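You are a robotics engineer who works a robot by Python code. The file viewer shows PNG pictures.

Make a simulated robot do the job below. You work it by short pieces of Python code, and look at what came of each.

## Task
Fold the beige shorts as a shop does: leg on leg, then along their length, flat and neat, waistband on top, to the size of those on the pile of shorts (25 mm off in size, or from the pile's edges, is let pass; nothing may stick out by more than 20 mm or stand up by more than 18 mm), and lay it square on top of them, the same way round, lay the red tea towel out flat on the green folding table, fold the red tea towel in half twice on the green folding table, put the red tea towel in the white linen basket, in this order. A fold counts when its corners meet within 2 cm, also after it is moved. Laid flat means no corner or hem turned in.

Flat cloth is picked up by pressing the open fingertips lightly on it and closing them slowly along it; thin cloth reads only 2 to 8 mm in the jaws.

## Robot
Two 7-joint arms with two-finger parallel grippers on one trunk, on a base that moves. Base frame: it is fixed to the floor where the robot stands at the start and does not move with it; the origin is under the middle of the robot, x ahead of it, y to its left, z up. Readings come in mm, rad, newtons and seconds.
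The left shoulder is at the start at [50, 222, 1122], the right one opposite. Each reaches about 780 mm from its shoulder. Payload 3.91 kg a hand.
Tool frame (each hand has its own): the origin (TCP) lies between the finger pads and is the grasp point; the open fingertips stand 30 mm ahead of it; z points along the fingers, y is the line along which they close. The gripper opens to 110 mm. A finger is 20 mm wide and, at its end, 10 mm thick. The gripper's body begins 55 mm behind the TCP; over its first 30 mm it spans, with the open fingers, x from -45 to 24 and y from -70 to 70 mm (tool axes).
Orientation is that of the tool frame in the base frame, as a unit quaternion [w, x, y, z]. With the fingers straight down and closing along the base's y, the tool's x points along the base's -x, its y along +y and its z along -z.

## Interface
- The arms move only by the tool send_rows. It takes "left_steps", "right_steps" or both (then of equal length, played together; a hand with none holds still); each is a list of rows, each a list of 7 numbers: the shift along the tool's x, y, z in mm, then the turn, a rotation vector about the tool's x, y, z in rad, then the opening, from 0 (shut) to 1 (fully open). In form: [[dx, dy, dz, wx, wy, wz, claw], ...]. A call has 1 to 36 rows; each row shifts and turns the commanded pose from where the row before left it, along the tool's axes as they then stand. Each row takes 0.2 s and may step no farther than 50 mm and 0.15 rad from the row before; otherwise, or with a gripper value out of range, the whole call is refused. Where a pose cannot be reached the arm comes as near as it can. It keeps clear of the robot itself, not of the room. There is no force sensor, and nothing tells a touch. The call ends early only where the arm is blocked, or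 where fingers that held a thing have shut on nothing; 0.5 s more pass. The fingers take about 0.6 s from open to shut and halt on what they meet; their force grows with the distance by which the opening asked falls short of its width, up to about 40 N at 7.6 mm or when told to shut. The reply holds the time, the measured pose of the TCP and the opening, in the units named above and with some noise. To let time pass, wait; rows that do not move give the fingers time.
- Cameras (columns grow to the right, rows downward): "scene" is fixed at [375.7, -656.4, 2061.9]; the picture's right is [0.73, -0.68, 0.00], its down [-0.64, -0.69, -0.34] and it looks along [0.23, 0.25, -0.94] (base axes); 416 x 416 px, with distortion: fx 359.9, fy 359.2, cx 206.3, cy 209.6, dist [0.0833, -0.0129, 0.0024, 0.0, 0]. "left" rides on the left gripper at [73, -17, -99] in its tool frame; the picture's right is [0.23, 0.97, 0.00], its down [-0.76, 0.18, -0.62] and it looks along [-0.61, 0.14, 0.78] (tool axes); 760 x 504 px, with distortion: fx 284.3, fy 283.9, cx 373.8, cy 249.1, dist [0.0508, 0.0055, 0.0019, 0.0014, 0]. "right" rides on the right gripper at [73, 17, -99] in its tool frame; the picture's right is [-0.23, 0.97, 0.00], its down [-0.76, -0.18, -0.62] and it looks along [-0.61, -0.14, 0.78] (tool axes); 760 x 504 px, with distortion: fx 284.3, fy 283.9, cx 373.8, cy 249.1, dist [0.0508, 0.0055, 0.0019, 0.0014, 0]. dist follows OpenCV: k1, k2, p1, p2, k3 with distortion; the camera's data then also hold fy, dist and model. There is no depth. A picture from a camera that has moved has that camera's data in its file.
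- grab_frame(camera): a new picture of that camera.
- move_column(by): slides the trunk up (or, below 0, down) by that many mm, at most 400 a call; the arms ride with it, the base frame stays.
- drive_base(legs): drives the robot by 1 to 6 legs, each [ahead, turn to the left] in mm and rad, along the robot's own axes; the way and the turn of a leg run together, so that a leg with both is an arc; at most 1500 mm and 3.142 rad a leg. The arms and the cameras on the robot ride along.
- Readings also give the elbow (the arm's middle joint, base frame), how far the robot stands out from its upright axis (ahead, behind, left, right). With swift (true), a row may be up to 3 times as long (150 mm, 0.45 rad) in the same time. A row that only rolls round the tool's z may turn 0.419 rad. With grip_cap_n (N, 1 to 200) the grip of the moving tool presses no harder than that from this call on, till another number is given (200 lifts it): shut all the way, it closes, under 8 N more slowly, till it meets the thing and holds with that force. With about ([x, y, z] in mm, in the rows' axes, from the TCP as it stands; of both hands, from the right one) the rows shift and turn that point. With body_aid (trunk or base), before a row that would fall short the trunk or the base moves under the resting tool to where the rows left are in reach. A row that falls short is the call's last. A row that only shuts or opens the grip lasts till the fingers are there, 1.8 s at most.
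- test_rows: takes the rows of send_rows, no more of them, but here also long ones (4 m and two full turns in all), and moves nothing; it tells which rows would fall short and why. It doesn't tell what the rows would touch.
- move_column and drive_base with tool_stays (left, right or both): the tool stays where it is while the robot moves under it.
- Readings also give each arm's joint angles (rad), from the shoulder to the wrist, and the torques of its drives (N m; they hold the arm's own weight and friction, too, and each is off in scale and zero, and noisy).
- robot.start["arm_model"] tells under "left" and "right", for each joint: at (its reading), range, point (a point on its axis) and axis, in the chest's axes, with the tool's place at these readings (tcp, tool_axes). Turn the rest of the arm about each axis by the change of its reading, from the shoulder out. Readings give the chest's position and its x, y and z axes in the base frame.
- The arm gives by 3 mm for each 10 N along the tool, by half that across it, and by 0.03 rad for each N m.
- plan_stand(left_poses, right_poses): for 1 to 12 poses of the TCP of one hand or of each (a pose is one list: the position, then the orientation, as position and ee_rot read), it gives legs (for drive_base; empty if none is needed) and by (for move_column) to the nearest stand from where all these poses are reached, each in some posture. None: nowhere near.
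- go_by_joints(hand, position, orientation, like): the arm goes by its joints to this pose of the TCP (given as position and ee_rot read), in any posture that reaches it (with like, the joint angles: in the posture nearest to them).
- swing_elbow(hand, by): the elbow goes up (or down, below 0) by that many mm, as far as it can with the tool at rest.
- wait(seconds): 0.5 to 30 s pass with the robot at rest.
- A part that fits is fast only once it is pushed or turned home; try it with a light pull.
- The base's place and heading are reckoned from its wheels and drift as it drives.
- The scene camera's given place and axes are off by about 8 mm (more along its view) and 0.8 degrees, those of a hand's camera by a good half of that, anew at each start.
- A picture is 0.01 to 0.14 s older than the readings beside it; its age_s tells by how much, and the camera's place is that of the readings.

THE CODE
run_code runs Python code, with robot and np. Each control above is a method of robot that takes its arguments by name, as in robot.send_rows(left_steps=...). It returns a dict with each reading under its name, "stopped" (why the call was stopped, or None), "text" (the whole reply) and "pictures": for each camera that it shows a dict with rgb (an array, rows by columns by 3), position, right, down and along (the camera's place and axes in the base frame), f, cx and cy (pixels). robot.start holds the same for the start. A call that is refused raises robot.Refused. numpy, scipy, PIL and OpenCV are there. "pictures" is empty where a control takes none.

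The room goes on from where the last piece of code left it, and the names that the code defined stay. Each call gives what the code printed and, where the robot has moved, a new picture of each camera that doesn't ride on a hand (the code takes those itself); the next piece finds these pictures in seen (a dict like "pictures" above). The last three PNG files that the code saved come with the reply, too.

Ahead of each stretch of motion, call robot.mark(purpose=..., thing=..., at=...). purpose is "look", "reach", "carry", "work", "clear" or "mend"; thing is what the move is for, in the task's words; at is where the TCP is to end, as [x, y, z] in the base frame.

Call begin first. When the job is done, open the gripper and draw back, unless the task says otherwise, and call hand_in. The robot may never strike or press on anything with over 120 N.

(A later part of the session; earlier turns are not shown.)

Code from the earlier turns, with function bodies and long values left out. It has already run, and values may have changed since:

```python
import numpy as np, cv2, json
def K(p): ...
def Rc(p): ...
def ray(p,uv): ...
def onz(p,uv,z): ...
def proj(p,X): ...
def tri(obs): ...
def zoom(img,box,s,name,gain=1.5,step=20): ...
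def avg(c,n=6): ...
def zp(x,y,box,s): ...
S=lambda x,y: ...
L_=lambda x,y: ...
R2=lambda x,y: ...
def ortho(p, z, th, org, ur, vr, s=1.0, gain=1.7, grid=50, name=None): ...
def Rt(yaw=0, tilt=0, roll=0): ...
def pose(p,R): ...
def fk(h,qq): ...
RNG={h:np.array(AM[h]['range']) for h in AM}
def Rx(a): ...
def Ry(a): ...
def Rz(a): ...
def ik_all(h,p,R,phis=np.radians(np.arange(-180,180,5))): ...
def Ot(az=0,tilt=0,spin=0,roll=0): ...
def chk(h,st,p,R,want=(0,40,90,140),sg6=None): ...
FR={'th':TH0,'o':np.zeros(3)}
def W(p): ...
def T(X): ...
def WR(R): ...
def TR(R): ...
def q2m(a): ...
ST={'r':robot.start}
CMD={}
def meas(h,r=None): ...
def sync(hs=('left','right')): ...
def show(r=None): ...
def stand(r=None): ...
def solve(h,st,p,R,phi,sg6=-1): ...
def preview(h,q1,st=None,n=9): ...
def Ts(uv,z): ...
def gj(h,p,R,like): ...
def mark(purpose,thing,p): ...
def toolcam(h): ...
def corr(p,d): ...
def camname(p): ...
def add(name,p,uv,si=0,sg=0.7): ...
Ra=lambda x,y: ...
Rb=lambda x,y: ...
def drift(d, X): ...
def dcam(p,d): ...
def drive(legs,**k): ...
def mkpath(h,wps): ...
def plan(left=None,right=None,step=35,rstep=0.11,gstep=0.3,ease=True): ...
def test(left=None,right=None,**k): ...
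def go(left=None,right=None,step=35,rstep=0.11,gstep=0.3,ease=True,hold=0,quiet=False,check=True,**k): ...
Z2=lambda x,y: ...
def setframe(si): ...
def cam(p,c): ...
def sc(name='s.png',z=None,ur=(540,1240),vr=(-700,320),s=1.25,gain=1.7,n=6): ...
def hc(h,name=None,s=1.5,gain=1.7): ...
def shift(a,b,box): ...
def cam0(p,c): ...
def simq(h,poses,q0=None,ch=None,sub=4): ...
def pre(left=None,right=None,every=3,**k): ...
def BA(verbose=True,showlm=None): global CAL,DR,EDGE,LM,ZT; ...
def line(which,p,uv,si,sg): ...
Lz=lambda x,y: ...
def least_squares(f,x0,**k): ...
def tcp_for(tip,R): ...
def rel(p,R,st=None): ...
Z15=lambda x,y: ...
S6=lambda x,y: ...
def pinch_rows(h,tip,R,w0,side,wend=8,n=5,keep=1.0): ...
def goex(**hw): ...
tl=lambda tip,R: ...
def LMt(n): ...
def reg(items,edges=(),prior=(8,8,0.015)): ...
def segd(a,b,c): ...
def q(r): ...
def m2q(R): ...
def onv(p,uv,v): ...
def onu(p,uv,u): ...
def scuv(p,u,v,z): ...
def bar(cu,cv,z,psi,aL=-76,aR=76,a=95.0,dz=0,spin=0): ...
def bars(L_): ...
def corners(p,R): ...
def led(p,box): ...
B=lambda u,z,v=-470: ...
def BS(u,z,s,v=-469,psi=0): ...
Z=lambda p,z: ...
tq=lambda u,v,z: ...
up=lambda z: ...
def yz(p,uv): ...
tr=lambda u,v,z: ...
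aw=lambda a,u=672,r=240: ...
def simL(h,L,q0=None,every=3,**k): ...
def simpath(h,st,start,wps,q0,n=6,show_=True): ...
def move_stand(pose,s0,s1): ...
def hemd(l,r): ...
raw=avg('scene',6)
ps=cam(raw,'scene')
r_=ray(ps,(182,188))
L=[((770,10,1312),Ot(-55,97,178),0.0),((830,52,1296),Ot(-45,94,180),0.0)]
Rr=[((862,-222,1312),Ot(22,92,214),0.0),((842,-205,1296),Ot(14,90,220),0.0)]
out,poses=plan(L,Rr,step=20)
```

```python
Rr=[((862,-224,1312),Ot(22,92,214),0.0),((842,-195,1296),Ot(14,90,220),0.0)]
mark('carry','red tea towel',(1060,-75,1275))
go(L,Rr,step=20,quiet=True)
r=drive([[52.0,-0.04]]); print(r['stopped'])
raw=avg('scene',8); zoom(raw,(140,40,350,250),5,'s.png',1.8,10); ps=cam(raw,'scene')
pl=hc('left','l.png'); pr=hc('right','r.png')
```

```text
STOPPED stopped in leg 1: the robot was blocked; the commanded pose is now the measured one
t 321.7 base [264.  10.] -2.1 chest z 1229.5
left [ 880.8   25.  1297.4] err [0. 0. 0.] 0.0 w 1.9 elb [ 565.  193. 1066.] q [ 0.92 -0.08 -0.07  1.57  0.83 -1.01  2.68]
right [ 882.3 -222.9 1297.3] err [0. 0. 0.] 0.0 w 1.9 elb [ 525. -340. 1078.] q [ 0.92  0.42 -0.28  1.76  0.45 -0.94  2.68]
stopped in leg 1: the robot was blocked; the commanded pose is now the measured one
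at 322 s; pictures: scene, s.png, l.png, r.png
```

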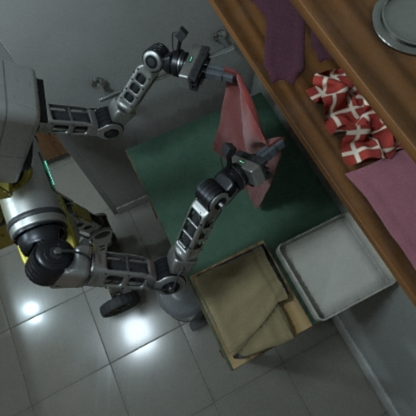

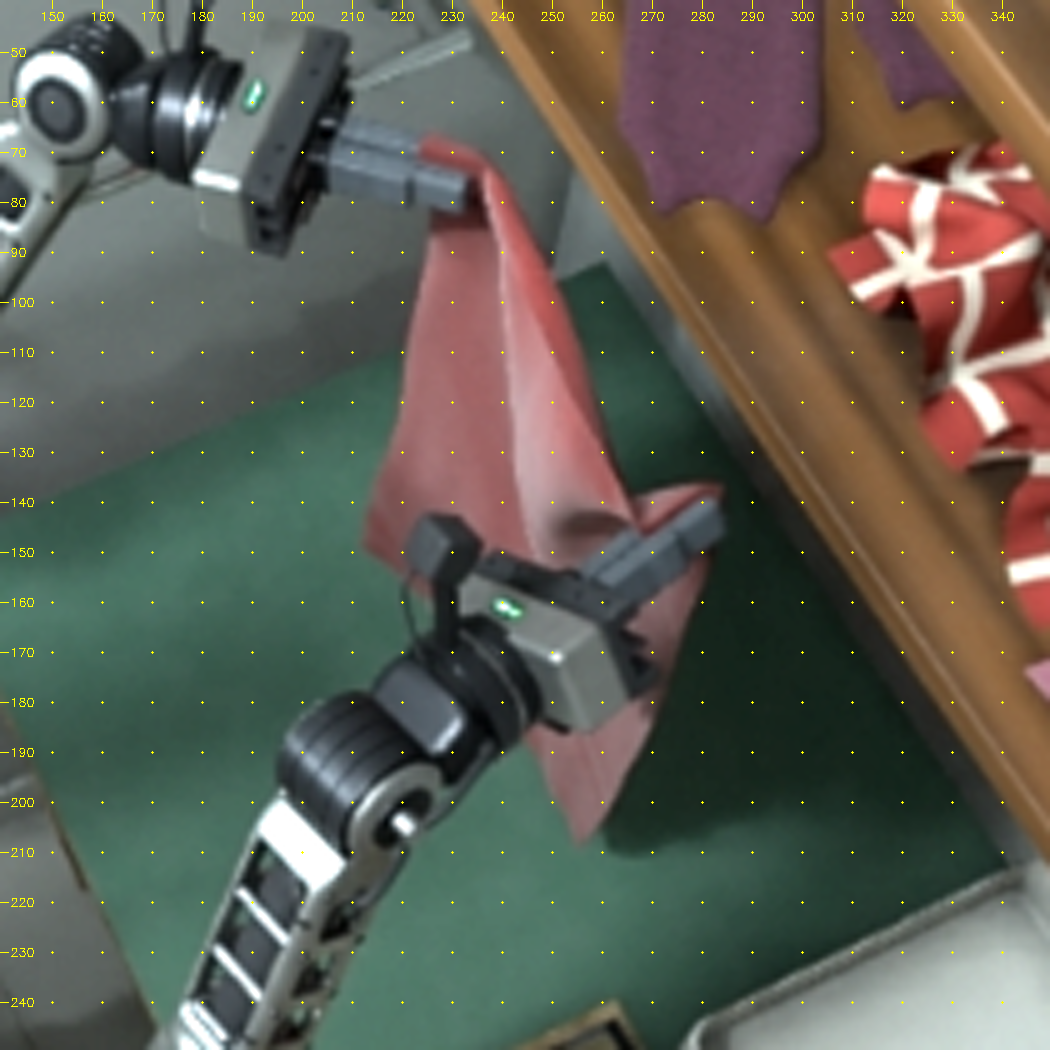

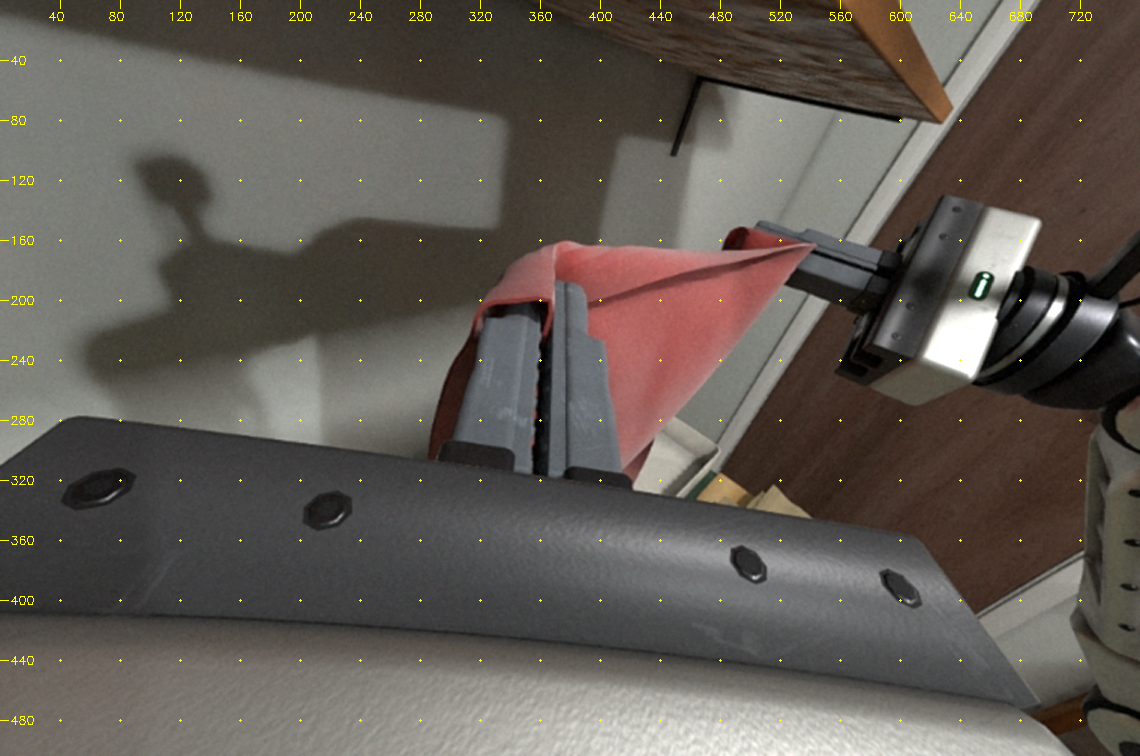

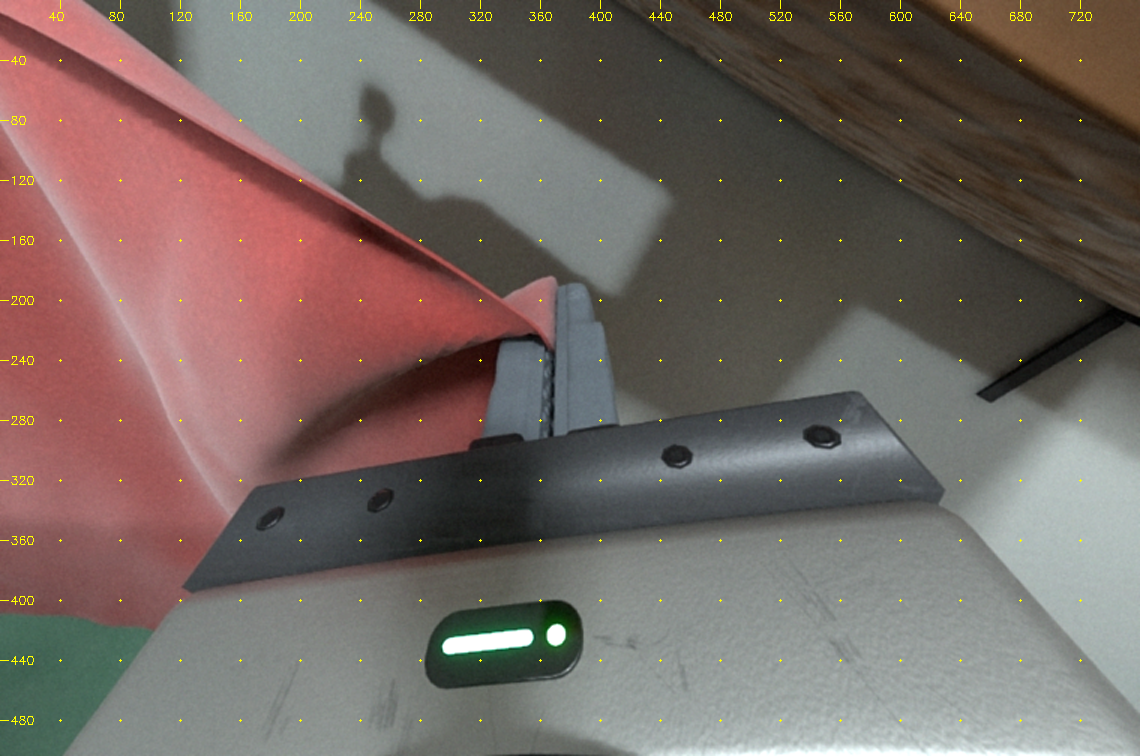

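```python
p=avg('scene') if True else None
from PIL import Image
Image.fromarray(p['rgb'].astype(np.uint8)).resize((1248,1248),Image.BICUBIC).save('s.png')
show(); print(stand())
```

```text
STOPPED stopped in leg 1: the robot was blocked; the commanded pose is now the measured one
t 321.7 base [264.  10.] -2.1 chest z 1229.5
left [ 880.8   25.  1297.4] err [0. 0. 0.] 0.0 w 1.9 elb [ 565.  193. 1066.] q [ 0.92 -0.08 -0.07  1.57  0.83 -1.01  2.68]
right [ 882.3 -222.9 1297.3] err [0. 0. 0.] 0.0 w 1.9 elb [ 525. -340. 1078.] q [ 0.92  0.42 -0.28  1.76  0.45 -0.94  2.68]
(np.float64(259.3896387123621), np.float64(9.257360962147994), np.float64(-2.0731049711674405), np.float64(1229.5))
at 322 s; pictures: s.png
```

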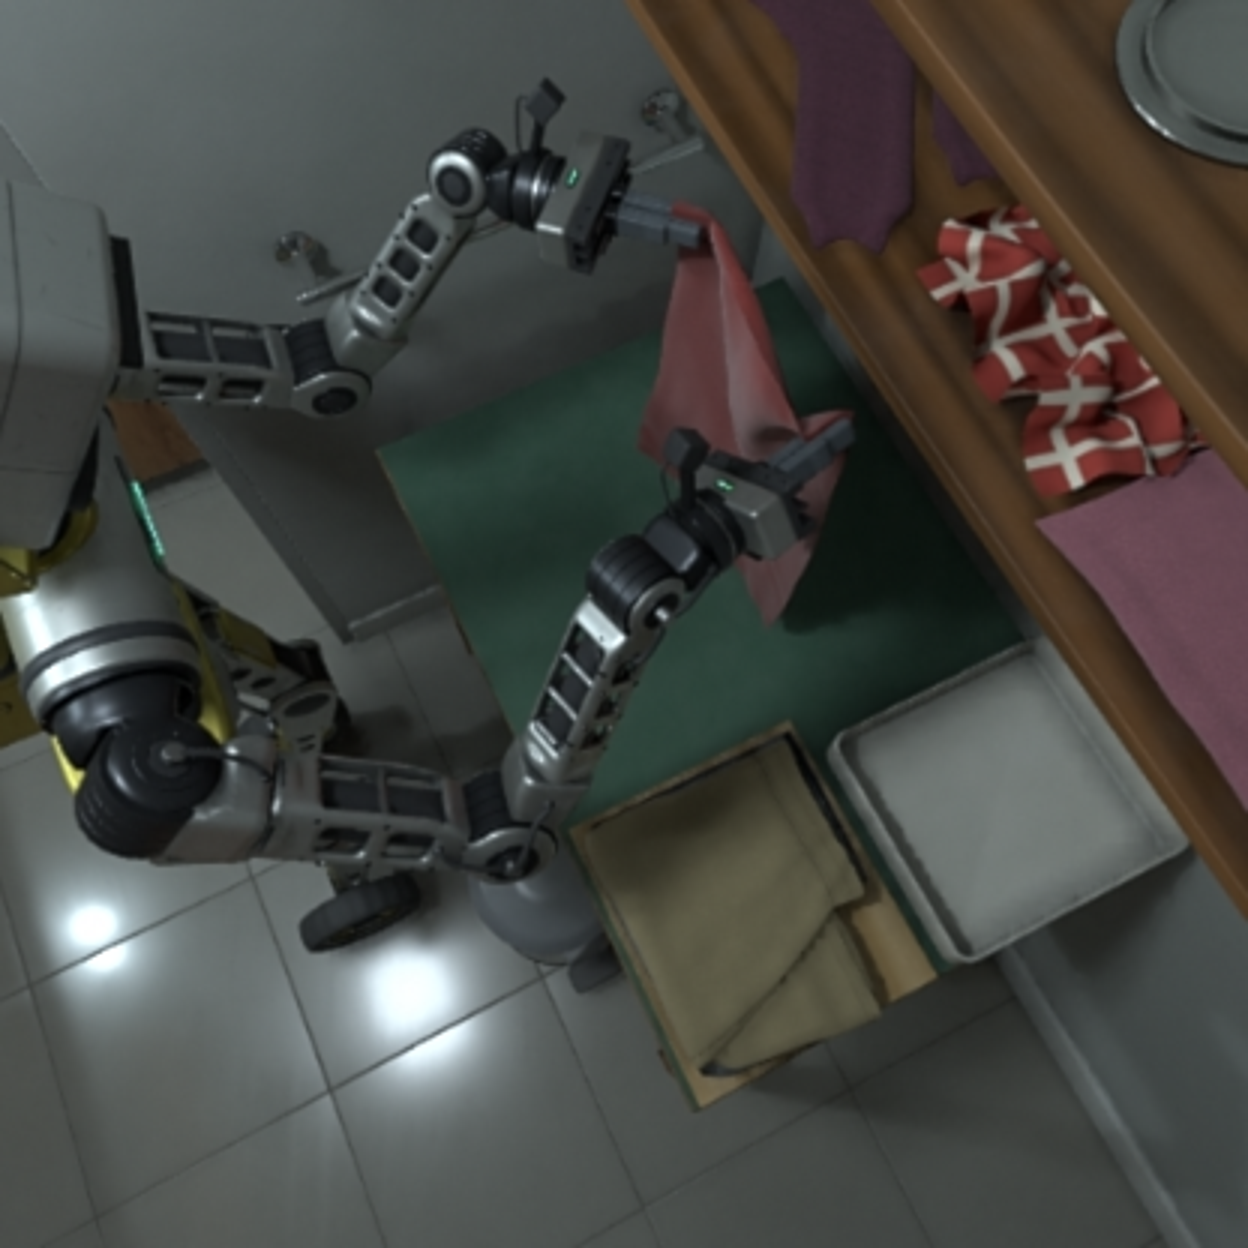

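```python
p0=robot.start['pictures']['scene']
a=p0['rgb'][250:350,130:230].astype(float); b=p['rgb'][250:350,130:230].astype(float)
im=np.clip(np.hstack([a,b])*1.7,0,255).astype(np.uint8)
Image.fromarray(im).resize((1600,800),Image.BICUBIC).save('cmp.png')
print(ST['r'].keys())
print({k:v for k,v in ST['r'].items() if k not in ('pictures','text')})
print(ST['r']['text'])
```

```text
dict_keys(['stopped', 'text', 'clock', 'left_position', 'left_ee_rot', 'left_grip_width', 'left_joint angles', 'left_joint torques', 'left_elbow', 'right_position', 'right_ee_rot', 'right_grip_width', 'right_joint angles', 'right_joint torques', 'right_elbow', 'trunk travel left (down, up)', 'robot x, y, heading', 'stands out', 'chest position', 'chest axes', 'stopped in leg 1', 'pictures'])
{'stopped': 'stopped in leg 1: the robot was blocked; the commanded pose is now the measured one', 'clock': 321.7, 'left_position': [853.6, -227.0, 1297.4], 'left_ee_rot': [0.389, 0.576, -0.362, 0.621], 'left_grip_width': 1.9, 'left_joint angles': [0.92, -0.084, -0.068, 1.571, 0.827, -1.014, 2.681], 'left_joint torques': [14.15, -2.05, 1.04, 6.18, 0.22, 1.36, -0.18], 'left_elbow': [600.0, 25.0, 1066.0], 'right_position': [783.5, -464.8, 1297.3], 'right_ee_rot': [0.271, 0.674, 0.21, 0.655], 'right_grip_width': 1.9, 'right_joint angles': [0.916, 0.419, -0.276, 1.759, 0.449, -0.941, 2.679], 'right_joint torques': [15.58, 1.85, 2.63, 5.83, -0.39, 0.95, 0.11], 'right_elbow': [408.0, -474.0, 1078.0], 'trunk travel left (down, up)': [-472.0, 11.0], 'robot x, y, heading': [258.2, -63.6, -0.329], 'stands out': [660.0, 290.0, 290.0, 400.0], 'chest position': [254.1, -62.7, 1229.5], 'chest axes': [[0.9453, -0.3263, 0.0], [0.3263, 0.9453, 0.0], [0.0, 0.0, 1.0]], 'stopped in leg 1': 'the robot was blocked; the commanded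 pose is now the measured one'}
clock: 321.7
left_position: [853.6, -227.0, 1297.4]
left_ee_rot: [0.389, 0.576, -0.362, 0.621]
left_grip_width: 1.9
left_joint angles: [0.92, -0.084, -0.068, 1.571, 0.827, -1.014, 2.681]
left_joint torques: [14.15, -2.05, 1.04, 6.18, 0.22, 1.36, -0.18]
left_elbow: [600.0, 25.0, 1066.0]
right_position: [783.5, -464.8, 1297.3]
right_ee_rot: [0.271, 0.674, 0.21, 0.655]
right_grip_width: 1.9
right_joint angles: [0.916, 0.419, -0.276, 1.759, 0.449, -0.941, 2.679]
right_joint torques: [15.58, 1.85, 2.63, 5.83, -0.39, 0.95, 0.11]
right_elbow: [408.0, -474.0, 1078.0]
trunk travel left (down, up): [-472.0, 11.0]
robot x, y, heading: [258.2, -63.6, -0.329]
stands out: [660.0, 290.0, 290.0, 400.0]
chest position: [254.1, -62.7, 1229.5]
chest axes: [[0.9453, -0.3263, 0.0], [0.3263, 0.9453, 0.0], [0.0, 0.0, 1.0]]
stopped in leg 1: the robot was blocked; the commanded pose is now the measured one
at 322 s; pictures: cmp.png
```

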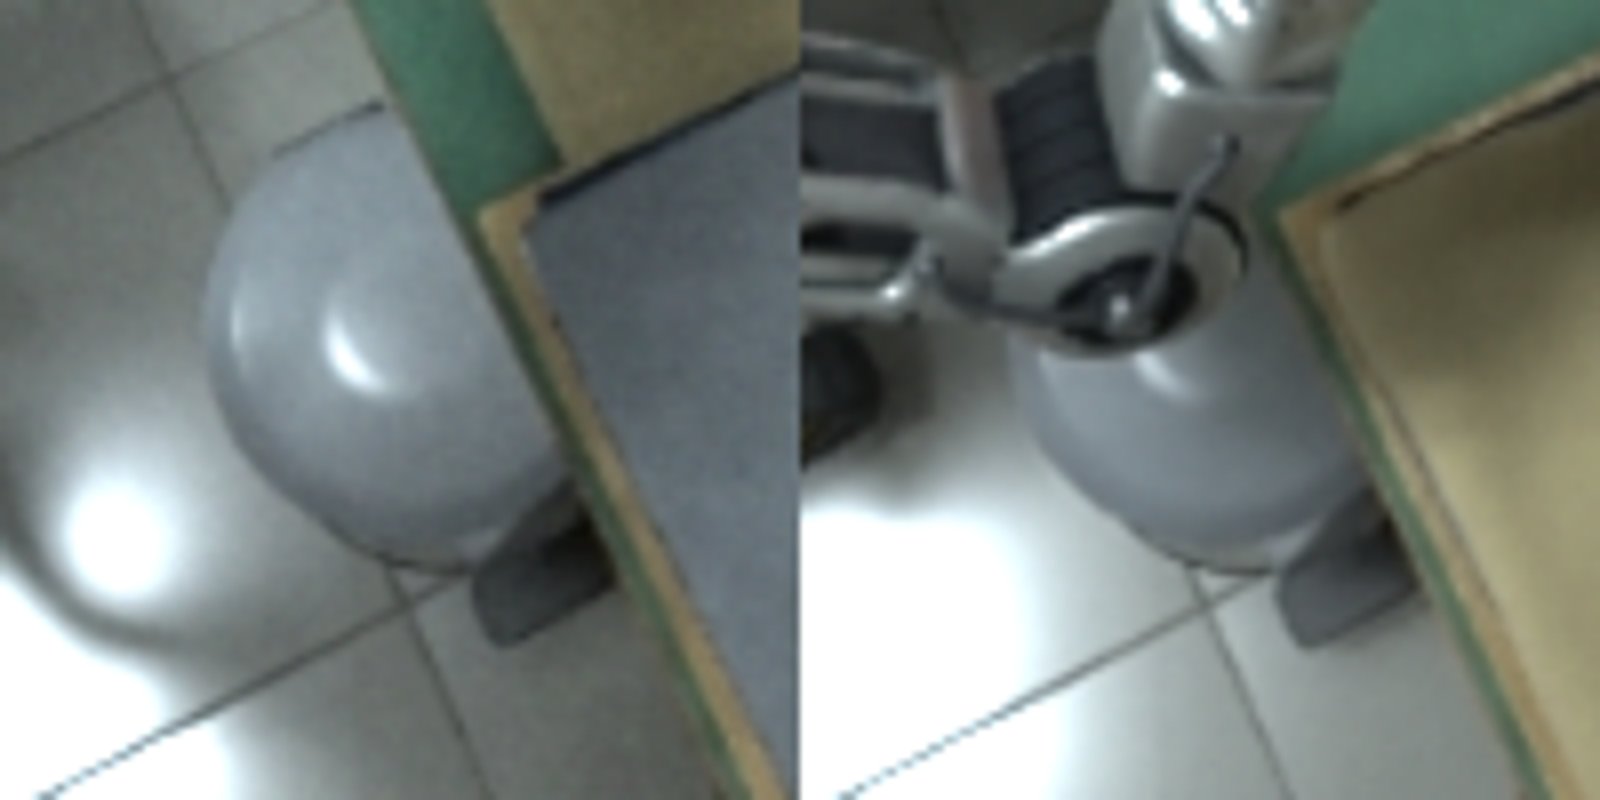

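```python
pl=hc('left','l.png'); pr=hc('right','r.png')
```

```text
at 322 s; pictures: l.png, r.png
```

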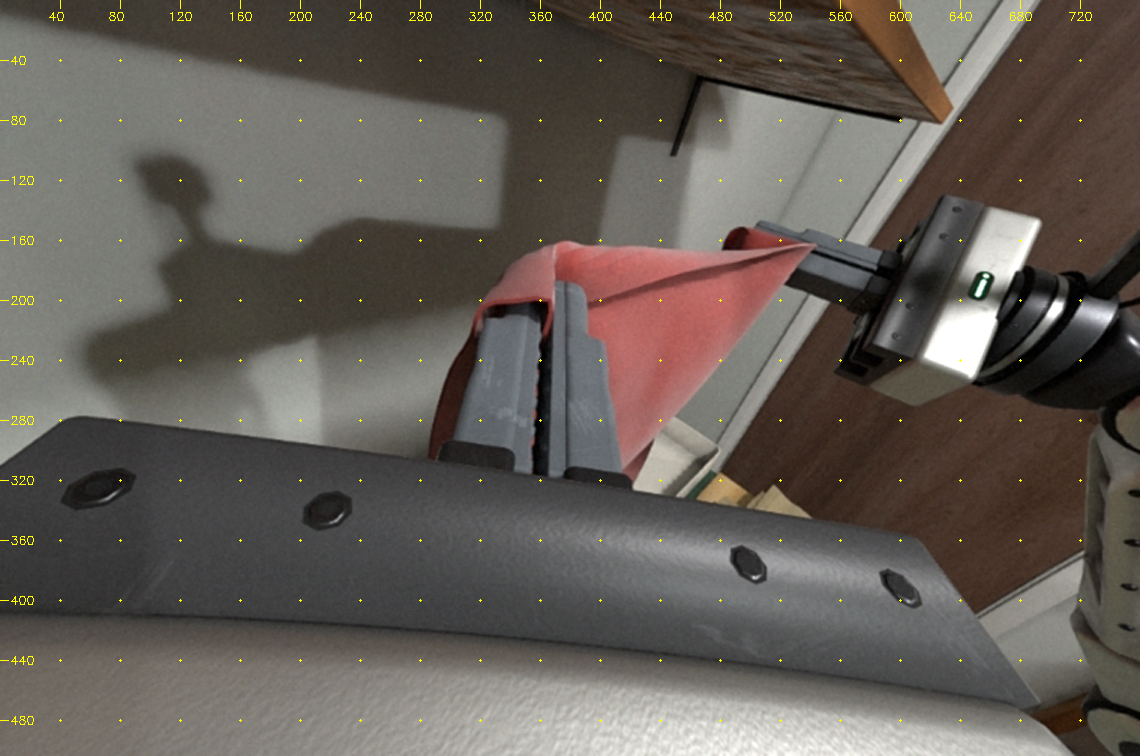

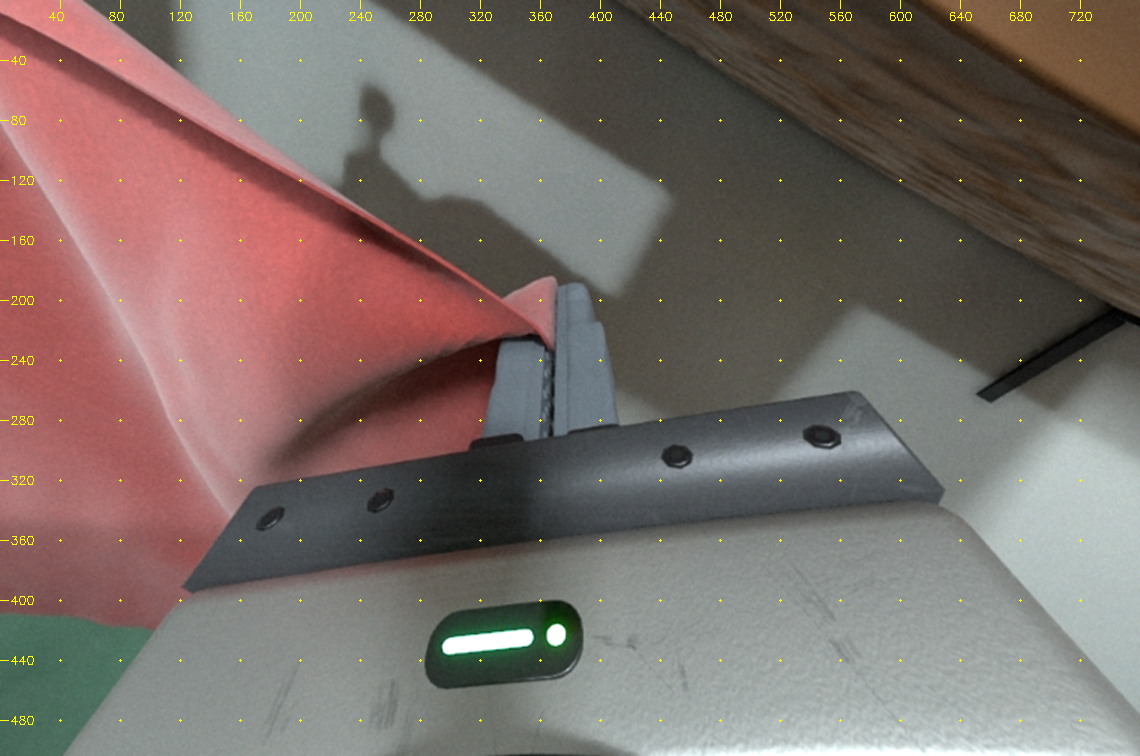

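```python
def V3(*a): return np.array(a,float)
Lw=[(V3(955,32,1284),Ot(-33,94,205),0.),(V3(1050,38,1278),Ot(-20,93,225),0.)]
Rw=[(V3(955,-214,1284),Ot(10,90,223),0.),(V3(1052,-205,1278),Ot(8,90,225),0.)]
print([round(hemd(l,r)) for l,r in zip(Lw,Rw)], hemd(CMD['left'] if False else (T(CMD['left'][0]),Rz(-FR['th'])@CMD['left'][1]),(T(CMD['right'][0]),Rz(-FR['th'])@CMD['right'][1])))
pre(left=Lw,right=Rw)
```

```text
[230, 234] 224.5236120326372
l 0 tcp [ 887.   26. 1296.] wr [ 755.  162. 1281.] elb [ 564.  188. 1066.] [ 0.92 -0.1  -0.06  1.56  0.8  -0.99  2.72] 0
l 3 tcp [ 931.   30. 1287.] wr [ 779.  144. 1271.] elb [ 565.  157. 1078.] [ 0.96 -0.21  0.03  1.42  0.6  -0.89  2.92] 0
l 6 tcp [ 989.   34. 1281.] wr [ 831.  133. 1259.] elb [ 578.  135. 1119.] [ 1.11 -0.3   0.23  1.08  0.55 -0.7   2.92] 6
l 9 tcp [1050.   38. 1278.] wr [ 882.  108. 1263.] elb [ 601.  139. 1204.] [ 1.42 -0.3   0.55  0.49  0.43 -0.36  2.92] 8
r 0 tcp [ 888. -222. 1295.] wr [ 702. -260. 1295.] elb [ 527. -338. 1079.] [ 0.92  0.41 -0.28  1.74  0.44 -0.92  2.67] 0
r 3 tcp [ 931. -217. 1287.] wr [ 744. -251. 1287.] elb [ 543. -322. 1092.] [ 0.99  0.36 -0.34  1.54  0.41 -0.81  2.62] 0
r 6 tcp [ 989. -211. 1281.] wr [ 801. -241. 1281.] elb [ 567. -297. 1123.] [ 1.13  0.27 -0.39  1.21  0.4  -0.65  2.54] 0
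r 9 tcp [1052. -205. 1278.] wr [ 864. -231. 1278.] elb [ 592. -261. 1185.] [ 1.36  0.15 -0.47  0.68  0.52 -0.39  2.37] 0
10 rows: every row is in reach
at 322 s; pictures: scene
```

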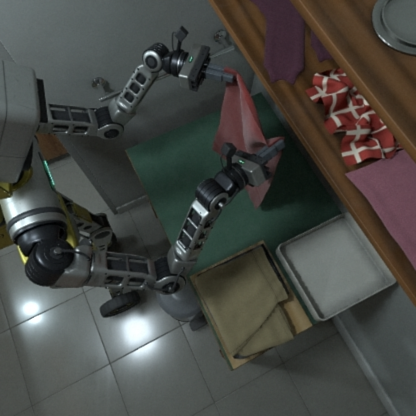

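```python
def fixhem(l,r,d=222):
    l=(l[0].copy(),l[1],l[2]); r=(r[0].copy(),r[1],r[2])
    for i in range(4):
        e=hemd(l,r)-d; l[0][1]-=e/2; r[0][1]+=e/2
    return l,r
Lw=[(V3(955,32,1285),Ot(-33,93,200),0.),(V3(1052,40,1280),Ot(-20,92,220),0.)]
Rw=[(V3(955,-214,1285),Ot(10,90,223),0.),(V3(1058,-205,1280),Ot(8,90,225),0.)]
X=[fixhem(l,r) for l,r in zip(Lw,Rw)]; Lw=[x[0] for x in X]; Rw=[x[1] for x in X]
print([x[0].round() for x in Lw+Rw])
r=pre(left=Lw,right=Rw,step=25)
if 'every row' in r['text']:
    mark('carry','red tea towel',Rw[-1][0])
    go(left=Lw,right=Rw,step=25,hold=2)
    p=avg('scene'); zoom(p,(180,40,340,240),6,'s.png',1.7,20)
    pl=hc('left','l.png'); pr=hc('right','r.png')
```

```text
[array([ 955.,   28., 1285.]), array([1052.,   33., 1280.]), array([ 955., -210., 1285.]), array([1058., -198., 1280.])]
l 0 tcp [ 891.   25. 1295.] wr [ 757.  160. 1281.] elb [ 565.  187. 1067.] [ 0.92 -0.11 -0.06  1.54  0.79 -0.99  2.72] 0
l 3 tcp [ 949.   28. 1286.] wr [ 792.  134. 1275.] elb [ 569.  145. 1092.] [ 1.   -0.26  0.07  1.33  0.51 -0.86  2.92] 0
l 6 tcp [1016.   31. 1281.] wr [ 852.  119. 1265.] elb [ 588.  131. 1149.] [ 1.22 -0.32  0.31  0.88  0.45 -0.59  2.92] 6
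l 8 tcp [1052.   33. 1280.] wr [ 881.  102. 1270.] elb [ 601.  135. 1210.] [ 1.44 -0.32  0.59  0.48  0.3  -0.36  2.92] 6
r 0 tcp [ 892. -221. 1295.] wr [ 705. -258. 1294.] elb [ 528. -336. 1080.] [ 0.93  0.41 -0.29  1.72  0.44 -0.92  2.67] 0
r 3 tcp [ 949. -211. 1286.] wr [ 762. -244. 1285.] elb [ 551. -313. 1101.] [ 1.04  0.32 -0.36  1.44  0.39 -0.77  2.6 ] 0
r 6 tcp [1019. -202. 1281.] wr [ 832. -231. 1281.] elb [ 580. -279. 1147.] [ 1.22  0.21 -0.42  1.    0.4  -0.55  2.5 ] 0
r 8 tcp [1058. -198. 1280.] wr [ 870. -225. 1280.] elb [ 595. -252. 1197.] [ 1.4   0.12 -0.49  0.6   0.55 -0.35  2.35] 0
9 rows: every row is in reach
11 rows
t 323.9 base [264.  10.] -2.1 chest z 1229.7
left [1051.7   33.5 1280.2] err [-0.3  0.2  0.2] 0.2 w 1.9 elb [ 595.  122. 1201.] q [ 1.41 -0.37  0.62  0.59  0.16 -0.41  3.03]
right [1058.5 -197.7 1280.7] err [0.5 0.6 0.7] 0.1 w 1.9 elb [ 595. -245. 1195.] q [ 1.39  0.09 -0.38  0.59  0.52 -0.36  2.26]
at 327 s; pictures: scene, s.png, l.png, r.png
```

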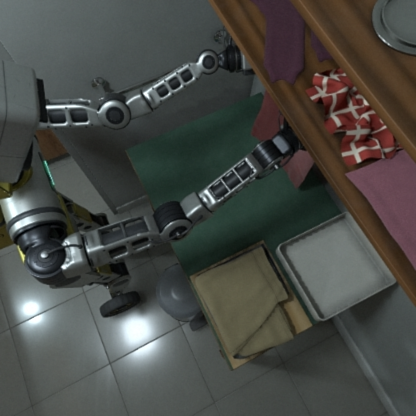

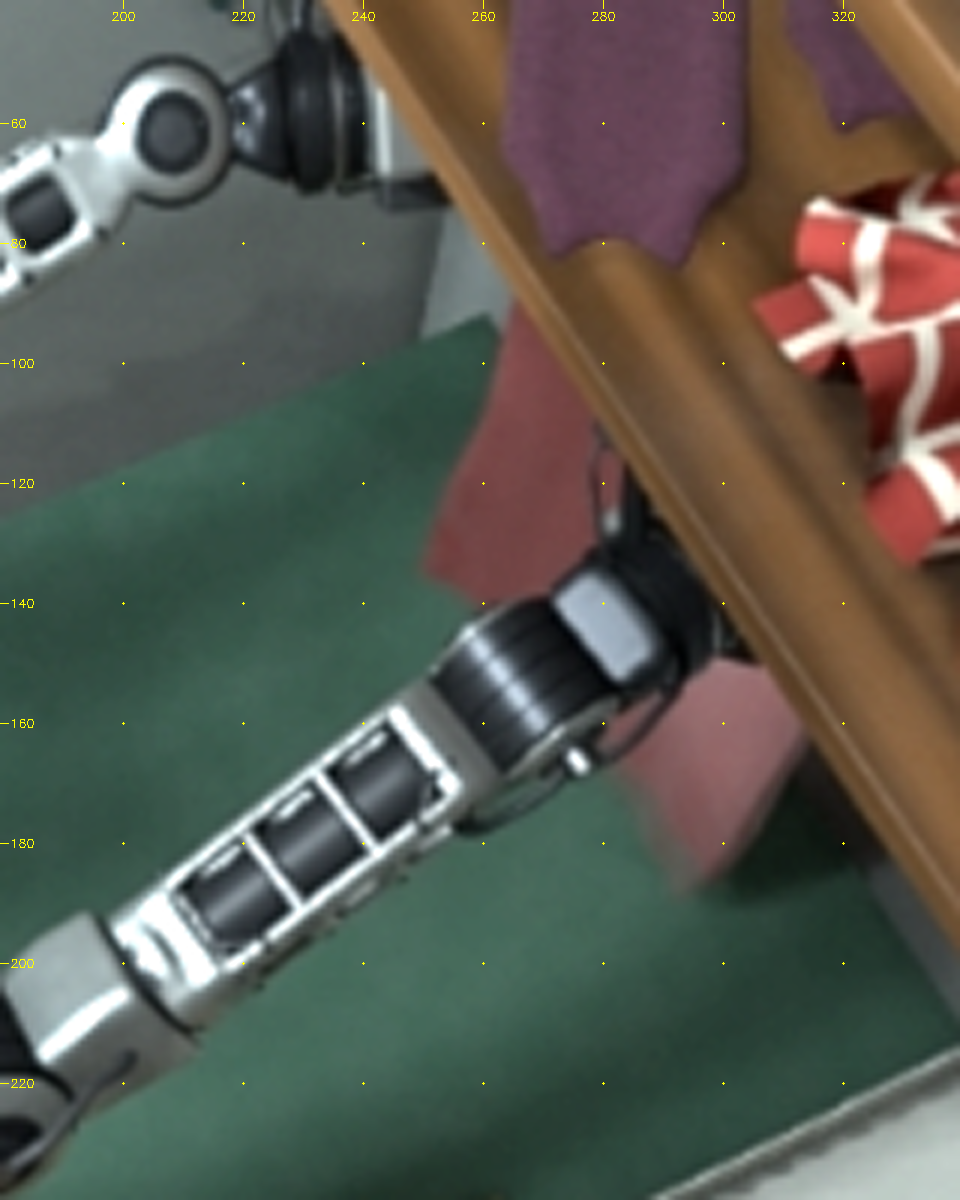

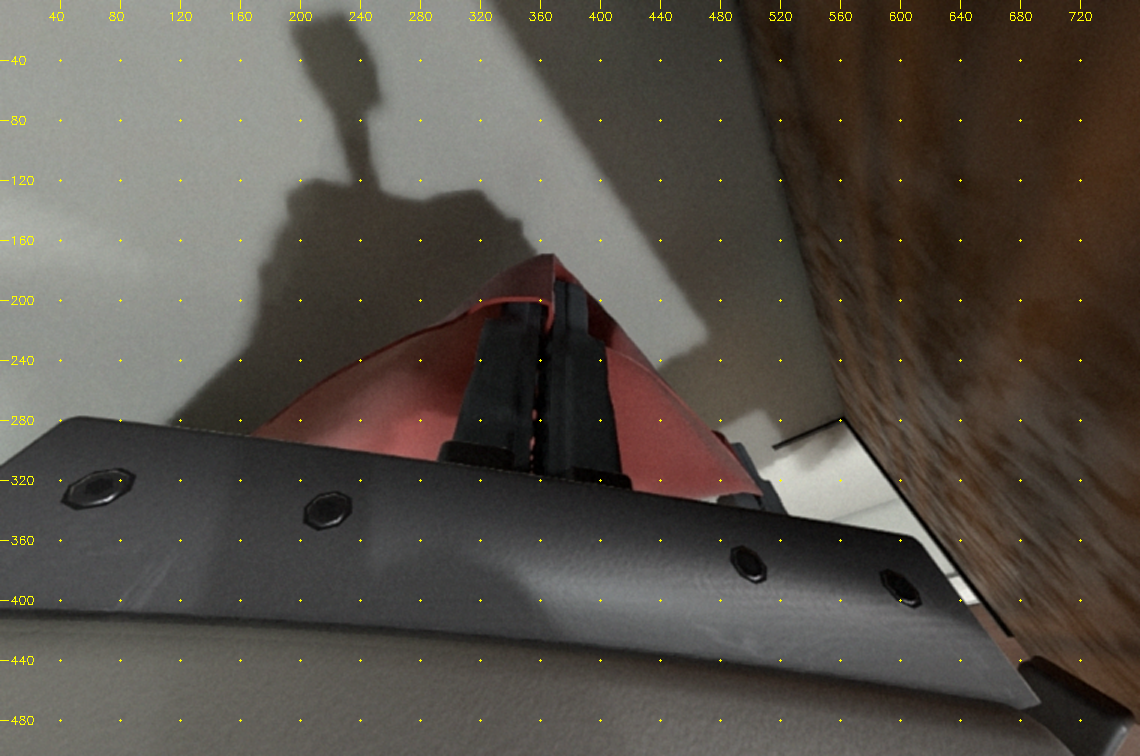

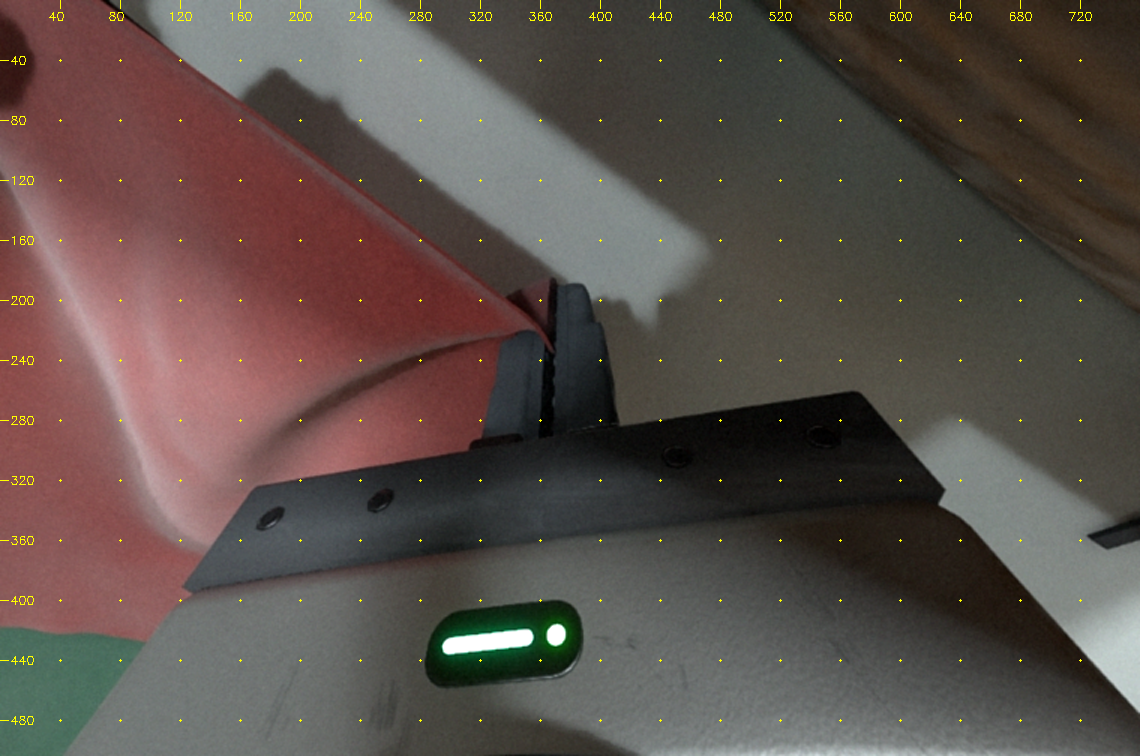

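```python
p=avg('scene'); zoom(p,(230,100,340,210),9,'s.png',1.9,10)
ps=cam(p,'scene')
for uv in ((250,135),(295,188)):
    for z in (780,795,810,825): print(uv,z,onz(ps,uv,z).round())
pr=hc('right','r.png')
print(RNG['left'])
```

```text
(250, 135) 780 [1065.   83.  780.]
(250, 135) 795 [1059.   76.  795.]
(250, 135) 810 [1053.   68.  810.]
(250, 135) 825 [1047.   61.  825.]
(295, 188) 780 [1102. -201.  780.]
(295, 188) 795 [1095. -205.  795.]
(295, 188) 810 [1089. -209.  810.]
(295, 188) 825 [1082. -213.  825.]
[[-1.152  2.967]
 [-0.401  2.566]
 [-2.566  2.566]
 [ 0.035  2.513]
 [-2.862  2.862]
 [-2.007  2.007]
 [-3.002  3.002]]
at 327 s; pictures: s.png, r.png
```

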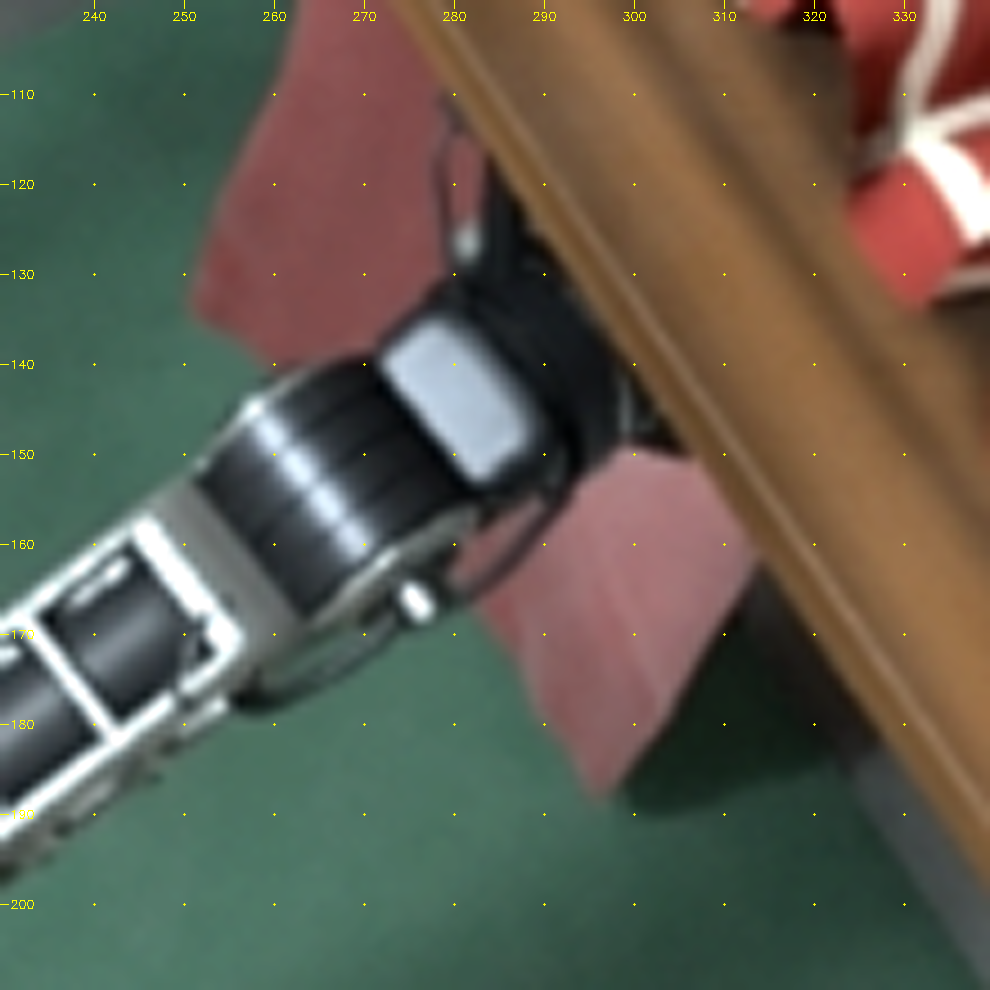

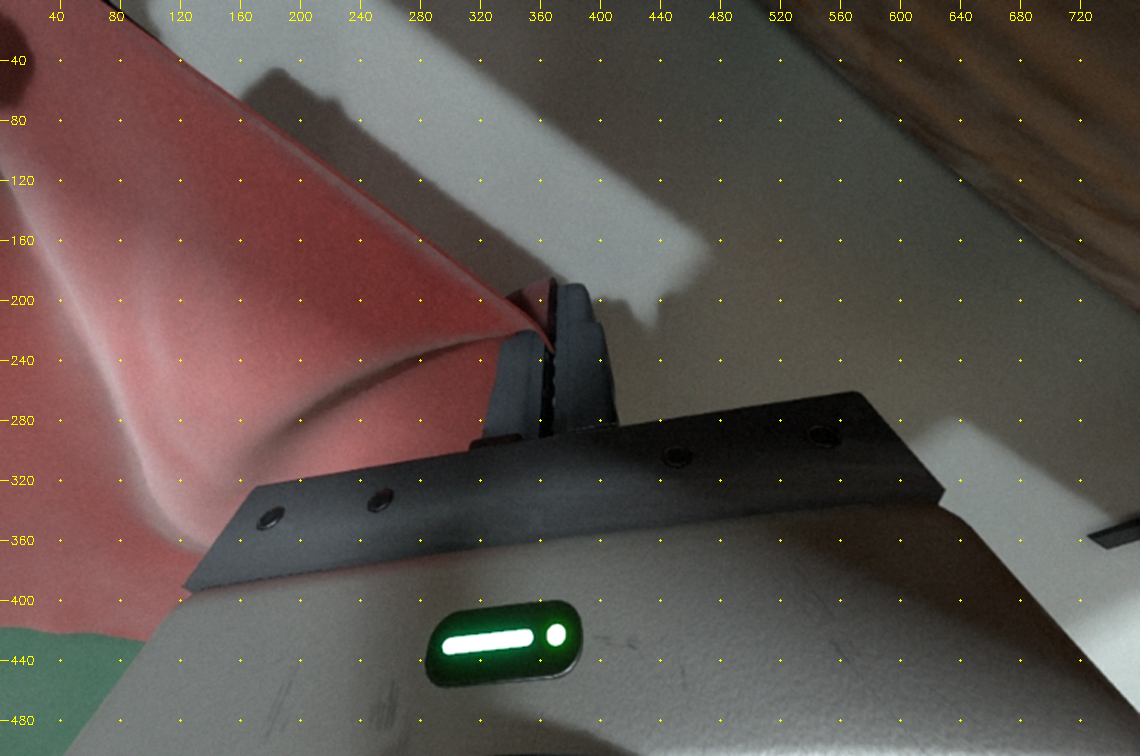

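```python
def lead(y,a,L=483):
    l=np.sqrt(y*y+2*a*y); x=a*np.arccosh(1+y/a); return L-l+x, L-l
for y,a in ((470,5),(450,12),(420,20),(360,30),(300,36),(200,40),(100,40),(50,40),(30,40)): print(y,a,np.round(lead(y,a)))
PL=[(V3(1040,33,1264),Ot(-20,92,218),0.),(V3(1012,33,1250),Ot(-22,91,215),0.),(V3(978,33,1228),Ot(-25,90,213),0.),(V3(935,33,1196),Ot(-28,89,212),0.),(V3(872,35,1138),Ot(-33,87,212),0.),
    (V3(812,37,1078),Ot(-39,85,212),0.),(V3(722,40,978),Ot(-50,83,215),0.),(V3(642,42,880),Ot(-62,83,222),0.),(V3(603,44,838),Ot(-65,85,232),0.)]
PR=[(V3(1042,-198,1264),Ot(8,90,225),0.),(V3(1010,-198,1250),Ot(8,89,226),0.),(V3(974,-198,1228),Ot(8,88,228),0.),(V3(930,-198,1196),Ot(8,86,230),0.),(V3(868,-199,1138),Ot(8,83,235),0.),
    (V3(808,-200,1078),Ot(7,80,241),0.),(V3(718,-202,978),Ot(5,75,250),0.),(V3(638,-204,878),Ot(2,70,260),0.),(V3(597,-205,830),Ot(0,70,267),0.)]
X=[fixhem(l,r,223) for l,r in zip(PL,PR)]; PL=[x[0] for x in X]; PR=[x[1] for x in X]
for l,r in X: print(l[0].round(),r[0].round())
r=pre(left=PL,right=PR,step=28,every=2)
```

```text
470 5 [34.  8.]
450 12 [73. 21.]
420 20 [119.  43.]
360 30 [192.  94.]
300 36 [254. 149.]
200 40 [345. 246.]
100 40 [426. 349.]
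50 40 [460. 402.]
30 40 [472. 426.]
[1040.   34. 1264.] [1042. -199. 1264.]
[1012.   34. 1250.] [1010. -199. 1250.]
[ 978.   35. 1228.] [ 974. -200. 1228.]
[ 935.   36. 1196.] [ 930. -201. 1196.]
[ 872.   38. 1138.] [ 868. -202. 1138.]
[ 812.   40. 1078.] [ 808. -203. 1078.]
[722.  44. 978.] [ 718. -206.  978.]
[642.  47. 880.] [ 638. -209.  878.]
[603.  48. 838.] [ 597. -209.  830.]
l 0 tcp [1045.   33. 1269.] wr [ 868.  100. 1261.] elb [ 591.  120. 1180.] [ 1.33 -0.37  0.52  0.68  0.22 -0.44  3.03] 1
l 2 tcp [1003.   34. 1244.] wr [ 832.  114. 1238.] elb [ 570.  117. 1116.] [ 1.09 -0.37  0.3   1.05  0.33 -0.63  3.03] 3
l 4 tcp [ 959.   35. 1215.] wr [ 792.  124. 1212.] elb [ 542.  117. 1068.] [ 0.89 -0.37  0.2   1.33  0.37 -0.77  3.03] 3
l 6 tcp [ 917.   36. 1181.] wr [ 753.  132. 1184.] elb [ 509.  117. 1030.] [ 0.71 -0.37  0.13  1.54  0.41 -0.86  3.03] 1
l 8 tcp [ 878.   38. 1144.] wr [ 718.  140. 1153.] elb [ 474.  119. 1000.] [ 0.54 -0.36  0.09  1.7   0.47 -0.93  3.  ] 0
l 10 tcp [ 839.   39. 1106.] wr [ 686.  151. 1119.] elb [437. 129. 975.] [ 0.38 -0.33  0.06  1.81  0.58 -0.97  2.94] 0
l 12 tcp [ 801.   41. 1067.] wr [ 657.  163. 1084.] elb [399. 142. 956.] [ 0.23 -0.29  0.04  1.89  0.7  -0.99  2.86] 0
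l 14 tcp [ 765.   42. 1027.] wr [ 630.  175. 1047.] elb [361. 158. 943.] [ 0.09 -0.24  0.03  1.93  0.85 -1.    2.76] 0
l 16 tcp [729.  44. 986.] wr [ 605.  186. 1009.] elb [326. 173. 937.] [-0.03 -0.19  0.03  1.94  1.   -1.01  2.65] 0
l 18 tcp [694.  45. 944.] wr [584. 197. 968.] elb [297. 187. 935.] [-0.13 -0.15  0.04  1.9   1.17 -1.03  2.52] 0
l 20 tcp [661.  46. 902.] wr [564. 208. 926.] elb [276. 198. 936.] [-0.21 -0.12  0.06  1.82  1.31 -1.08  2.38] 0
l 22 tcp [627.  47. 864.] wr [542. 216. 884.] elb [259. 203. 939.] [-0.26 -0.1   0.07  1.72  1.43 -1.14  2.29] 0
l 24 tcp [603.  48. 838.] wr [523. 219. 855.] elb [248. 204. 941.] [-0.3  -0.1   0.09  1.65  1.5  -1.19  2.26] 0
r 0 tcp [1048. -198. 1269.] wr [ 860. -225. 1269.] elb [ 590. -252. 1169.] [ 1.3   0.11 -0.36  0.74  0.44 -0.42  2.33] 0
r 2 tcp [1000. -199. 1244.] wr [ 812. -225. 1249.] elb [ 566. -271. 1105.] [ 1.07  0.18 -0.32  1.16  0.3  -0.61  2.44] 0
r 4 tcp [ 955. -200. 1215.] wr [ 767. -226. 1224.] elb [ 536. -287. 1061.] [ 0.89  0.23 -0.3   1.44  0.25 -0.73  2.47] 0
r 6 tcp [ 913. -201. 1181.] wr [ 725. -227. 1197.] elb [ 503. -301. 1028.] [ 0.73  0.29 -0.3   1.65  0.22 -0.8   2.49] 0
r 8 tcp [ 874. -202. 1144.] wr [ 687. -228. 1166.] elb [ 465. -315. 1002.] [ 0.57  0.34 -0.3   1.82  0.19 -0.82  2.49] 0
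r 10 tcp [ 835. -203. 1106.] wr [ 649. -227. 1134.] elb [ 424. -326.  982.] [ 0.41  0.38 -0.29  1.95  0.13 -0.83  2.49] 0
r 12 tcp [ 797. -203. 1067.] wr [ 612. -226. 1102.] elb [ 380. -333.  968.] [ 0.24  0.42 -0.29  2.06  0.05 -0.8   2.49] 0
r 14 tcp [ 761. -205. 1027.] wr [ 576. -224. 1068.] elb [ 334. -337.  960.] [ 0.07  0.44 -0.29  2.13 -0.04 -0.76  2.48] 0
r 16 tcp [ 725. -206.  986.] wr [ 542. -222. 1034.] elb [ 287. -335.  957.] [-0.1   0.44 -0.28  2.16 -0.15 -0.68  2.48] 0
r 18 tcp [ 691. -207.  944.] wr [ 509. -220.  999.] elb [ 244. -328.  959.] [-0.26  0.41 -0.27  2.16 -0.28 -0.6   2.47] 0
r 20 tcp [ 657. -208.  902.] wr [ 478. -217.  963.] elb [ 205. -312.  965.] [-0.4   0.36 -0.25  2.13 -0.42 -0.49  2.47] 0
r 22 tcp [ 623. -209.  860.] wr [ 444. -213.  925.] elb [ 168. -283.  971.] [-0.53  0.26 -0.2   2.06 -0.59 -0.34  2.46] 0
r 24 tcp [ 597. -209.  830.] wr [ 418. -209.  895.] elb [ 144. -246.  978.] [-0.62  0.13 -0.13  1.98 -0.75 -0.18  2.44] 0
25 rows: left hand would fall short: row 3, 4, 5, 6, 7, 8, 9, 10, 11, 12, 13, 14, 15, 16, 17, 18, 19, 20, 21, 22, 23, 24, 25 (row 3: joint 2, 7 at its end (1 is at the shoulder); short by 27.0 mm and 0.035 rad; another posture of the arm reaches the last pose; with body_aid the robot looks for a place from which the rows are in reach)
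at 327 s; pictures: scene
```

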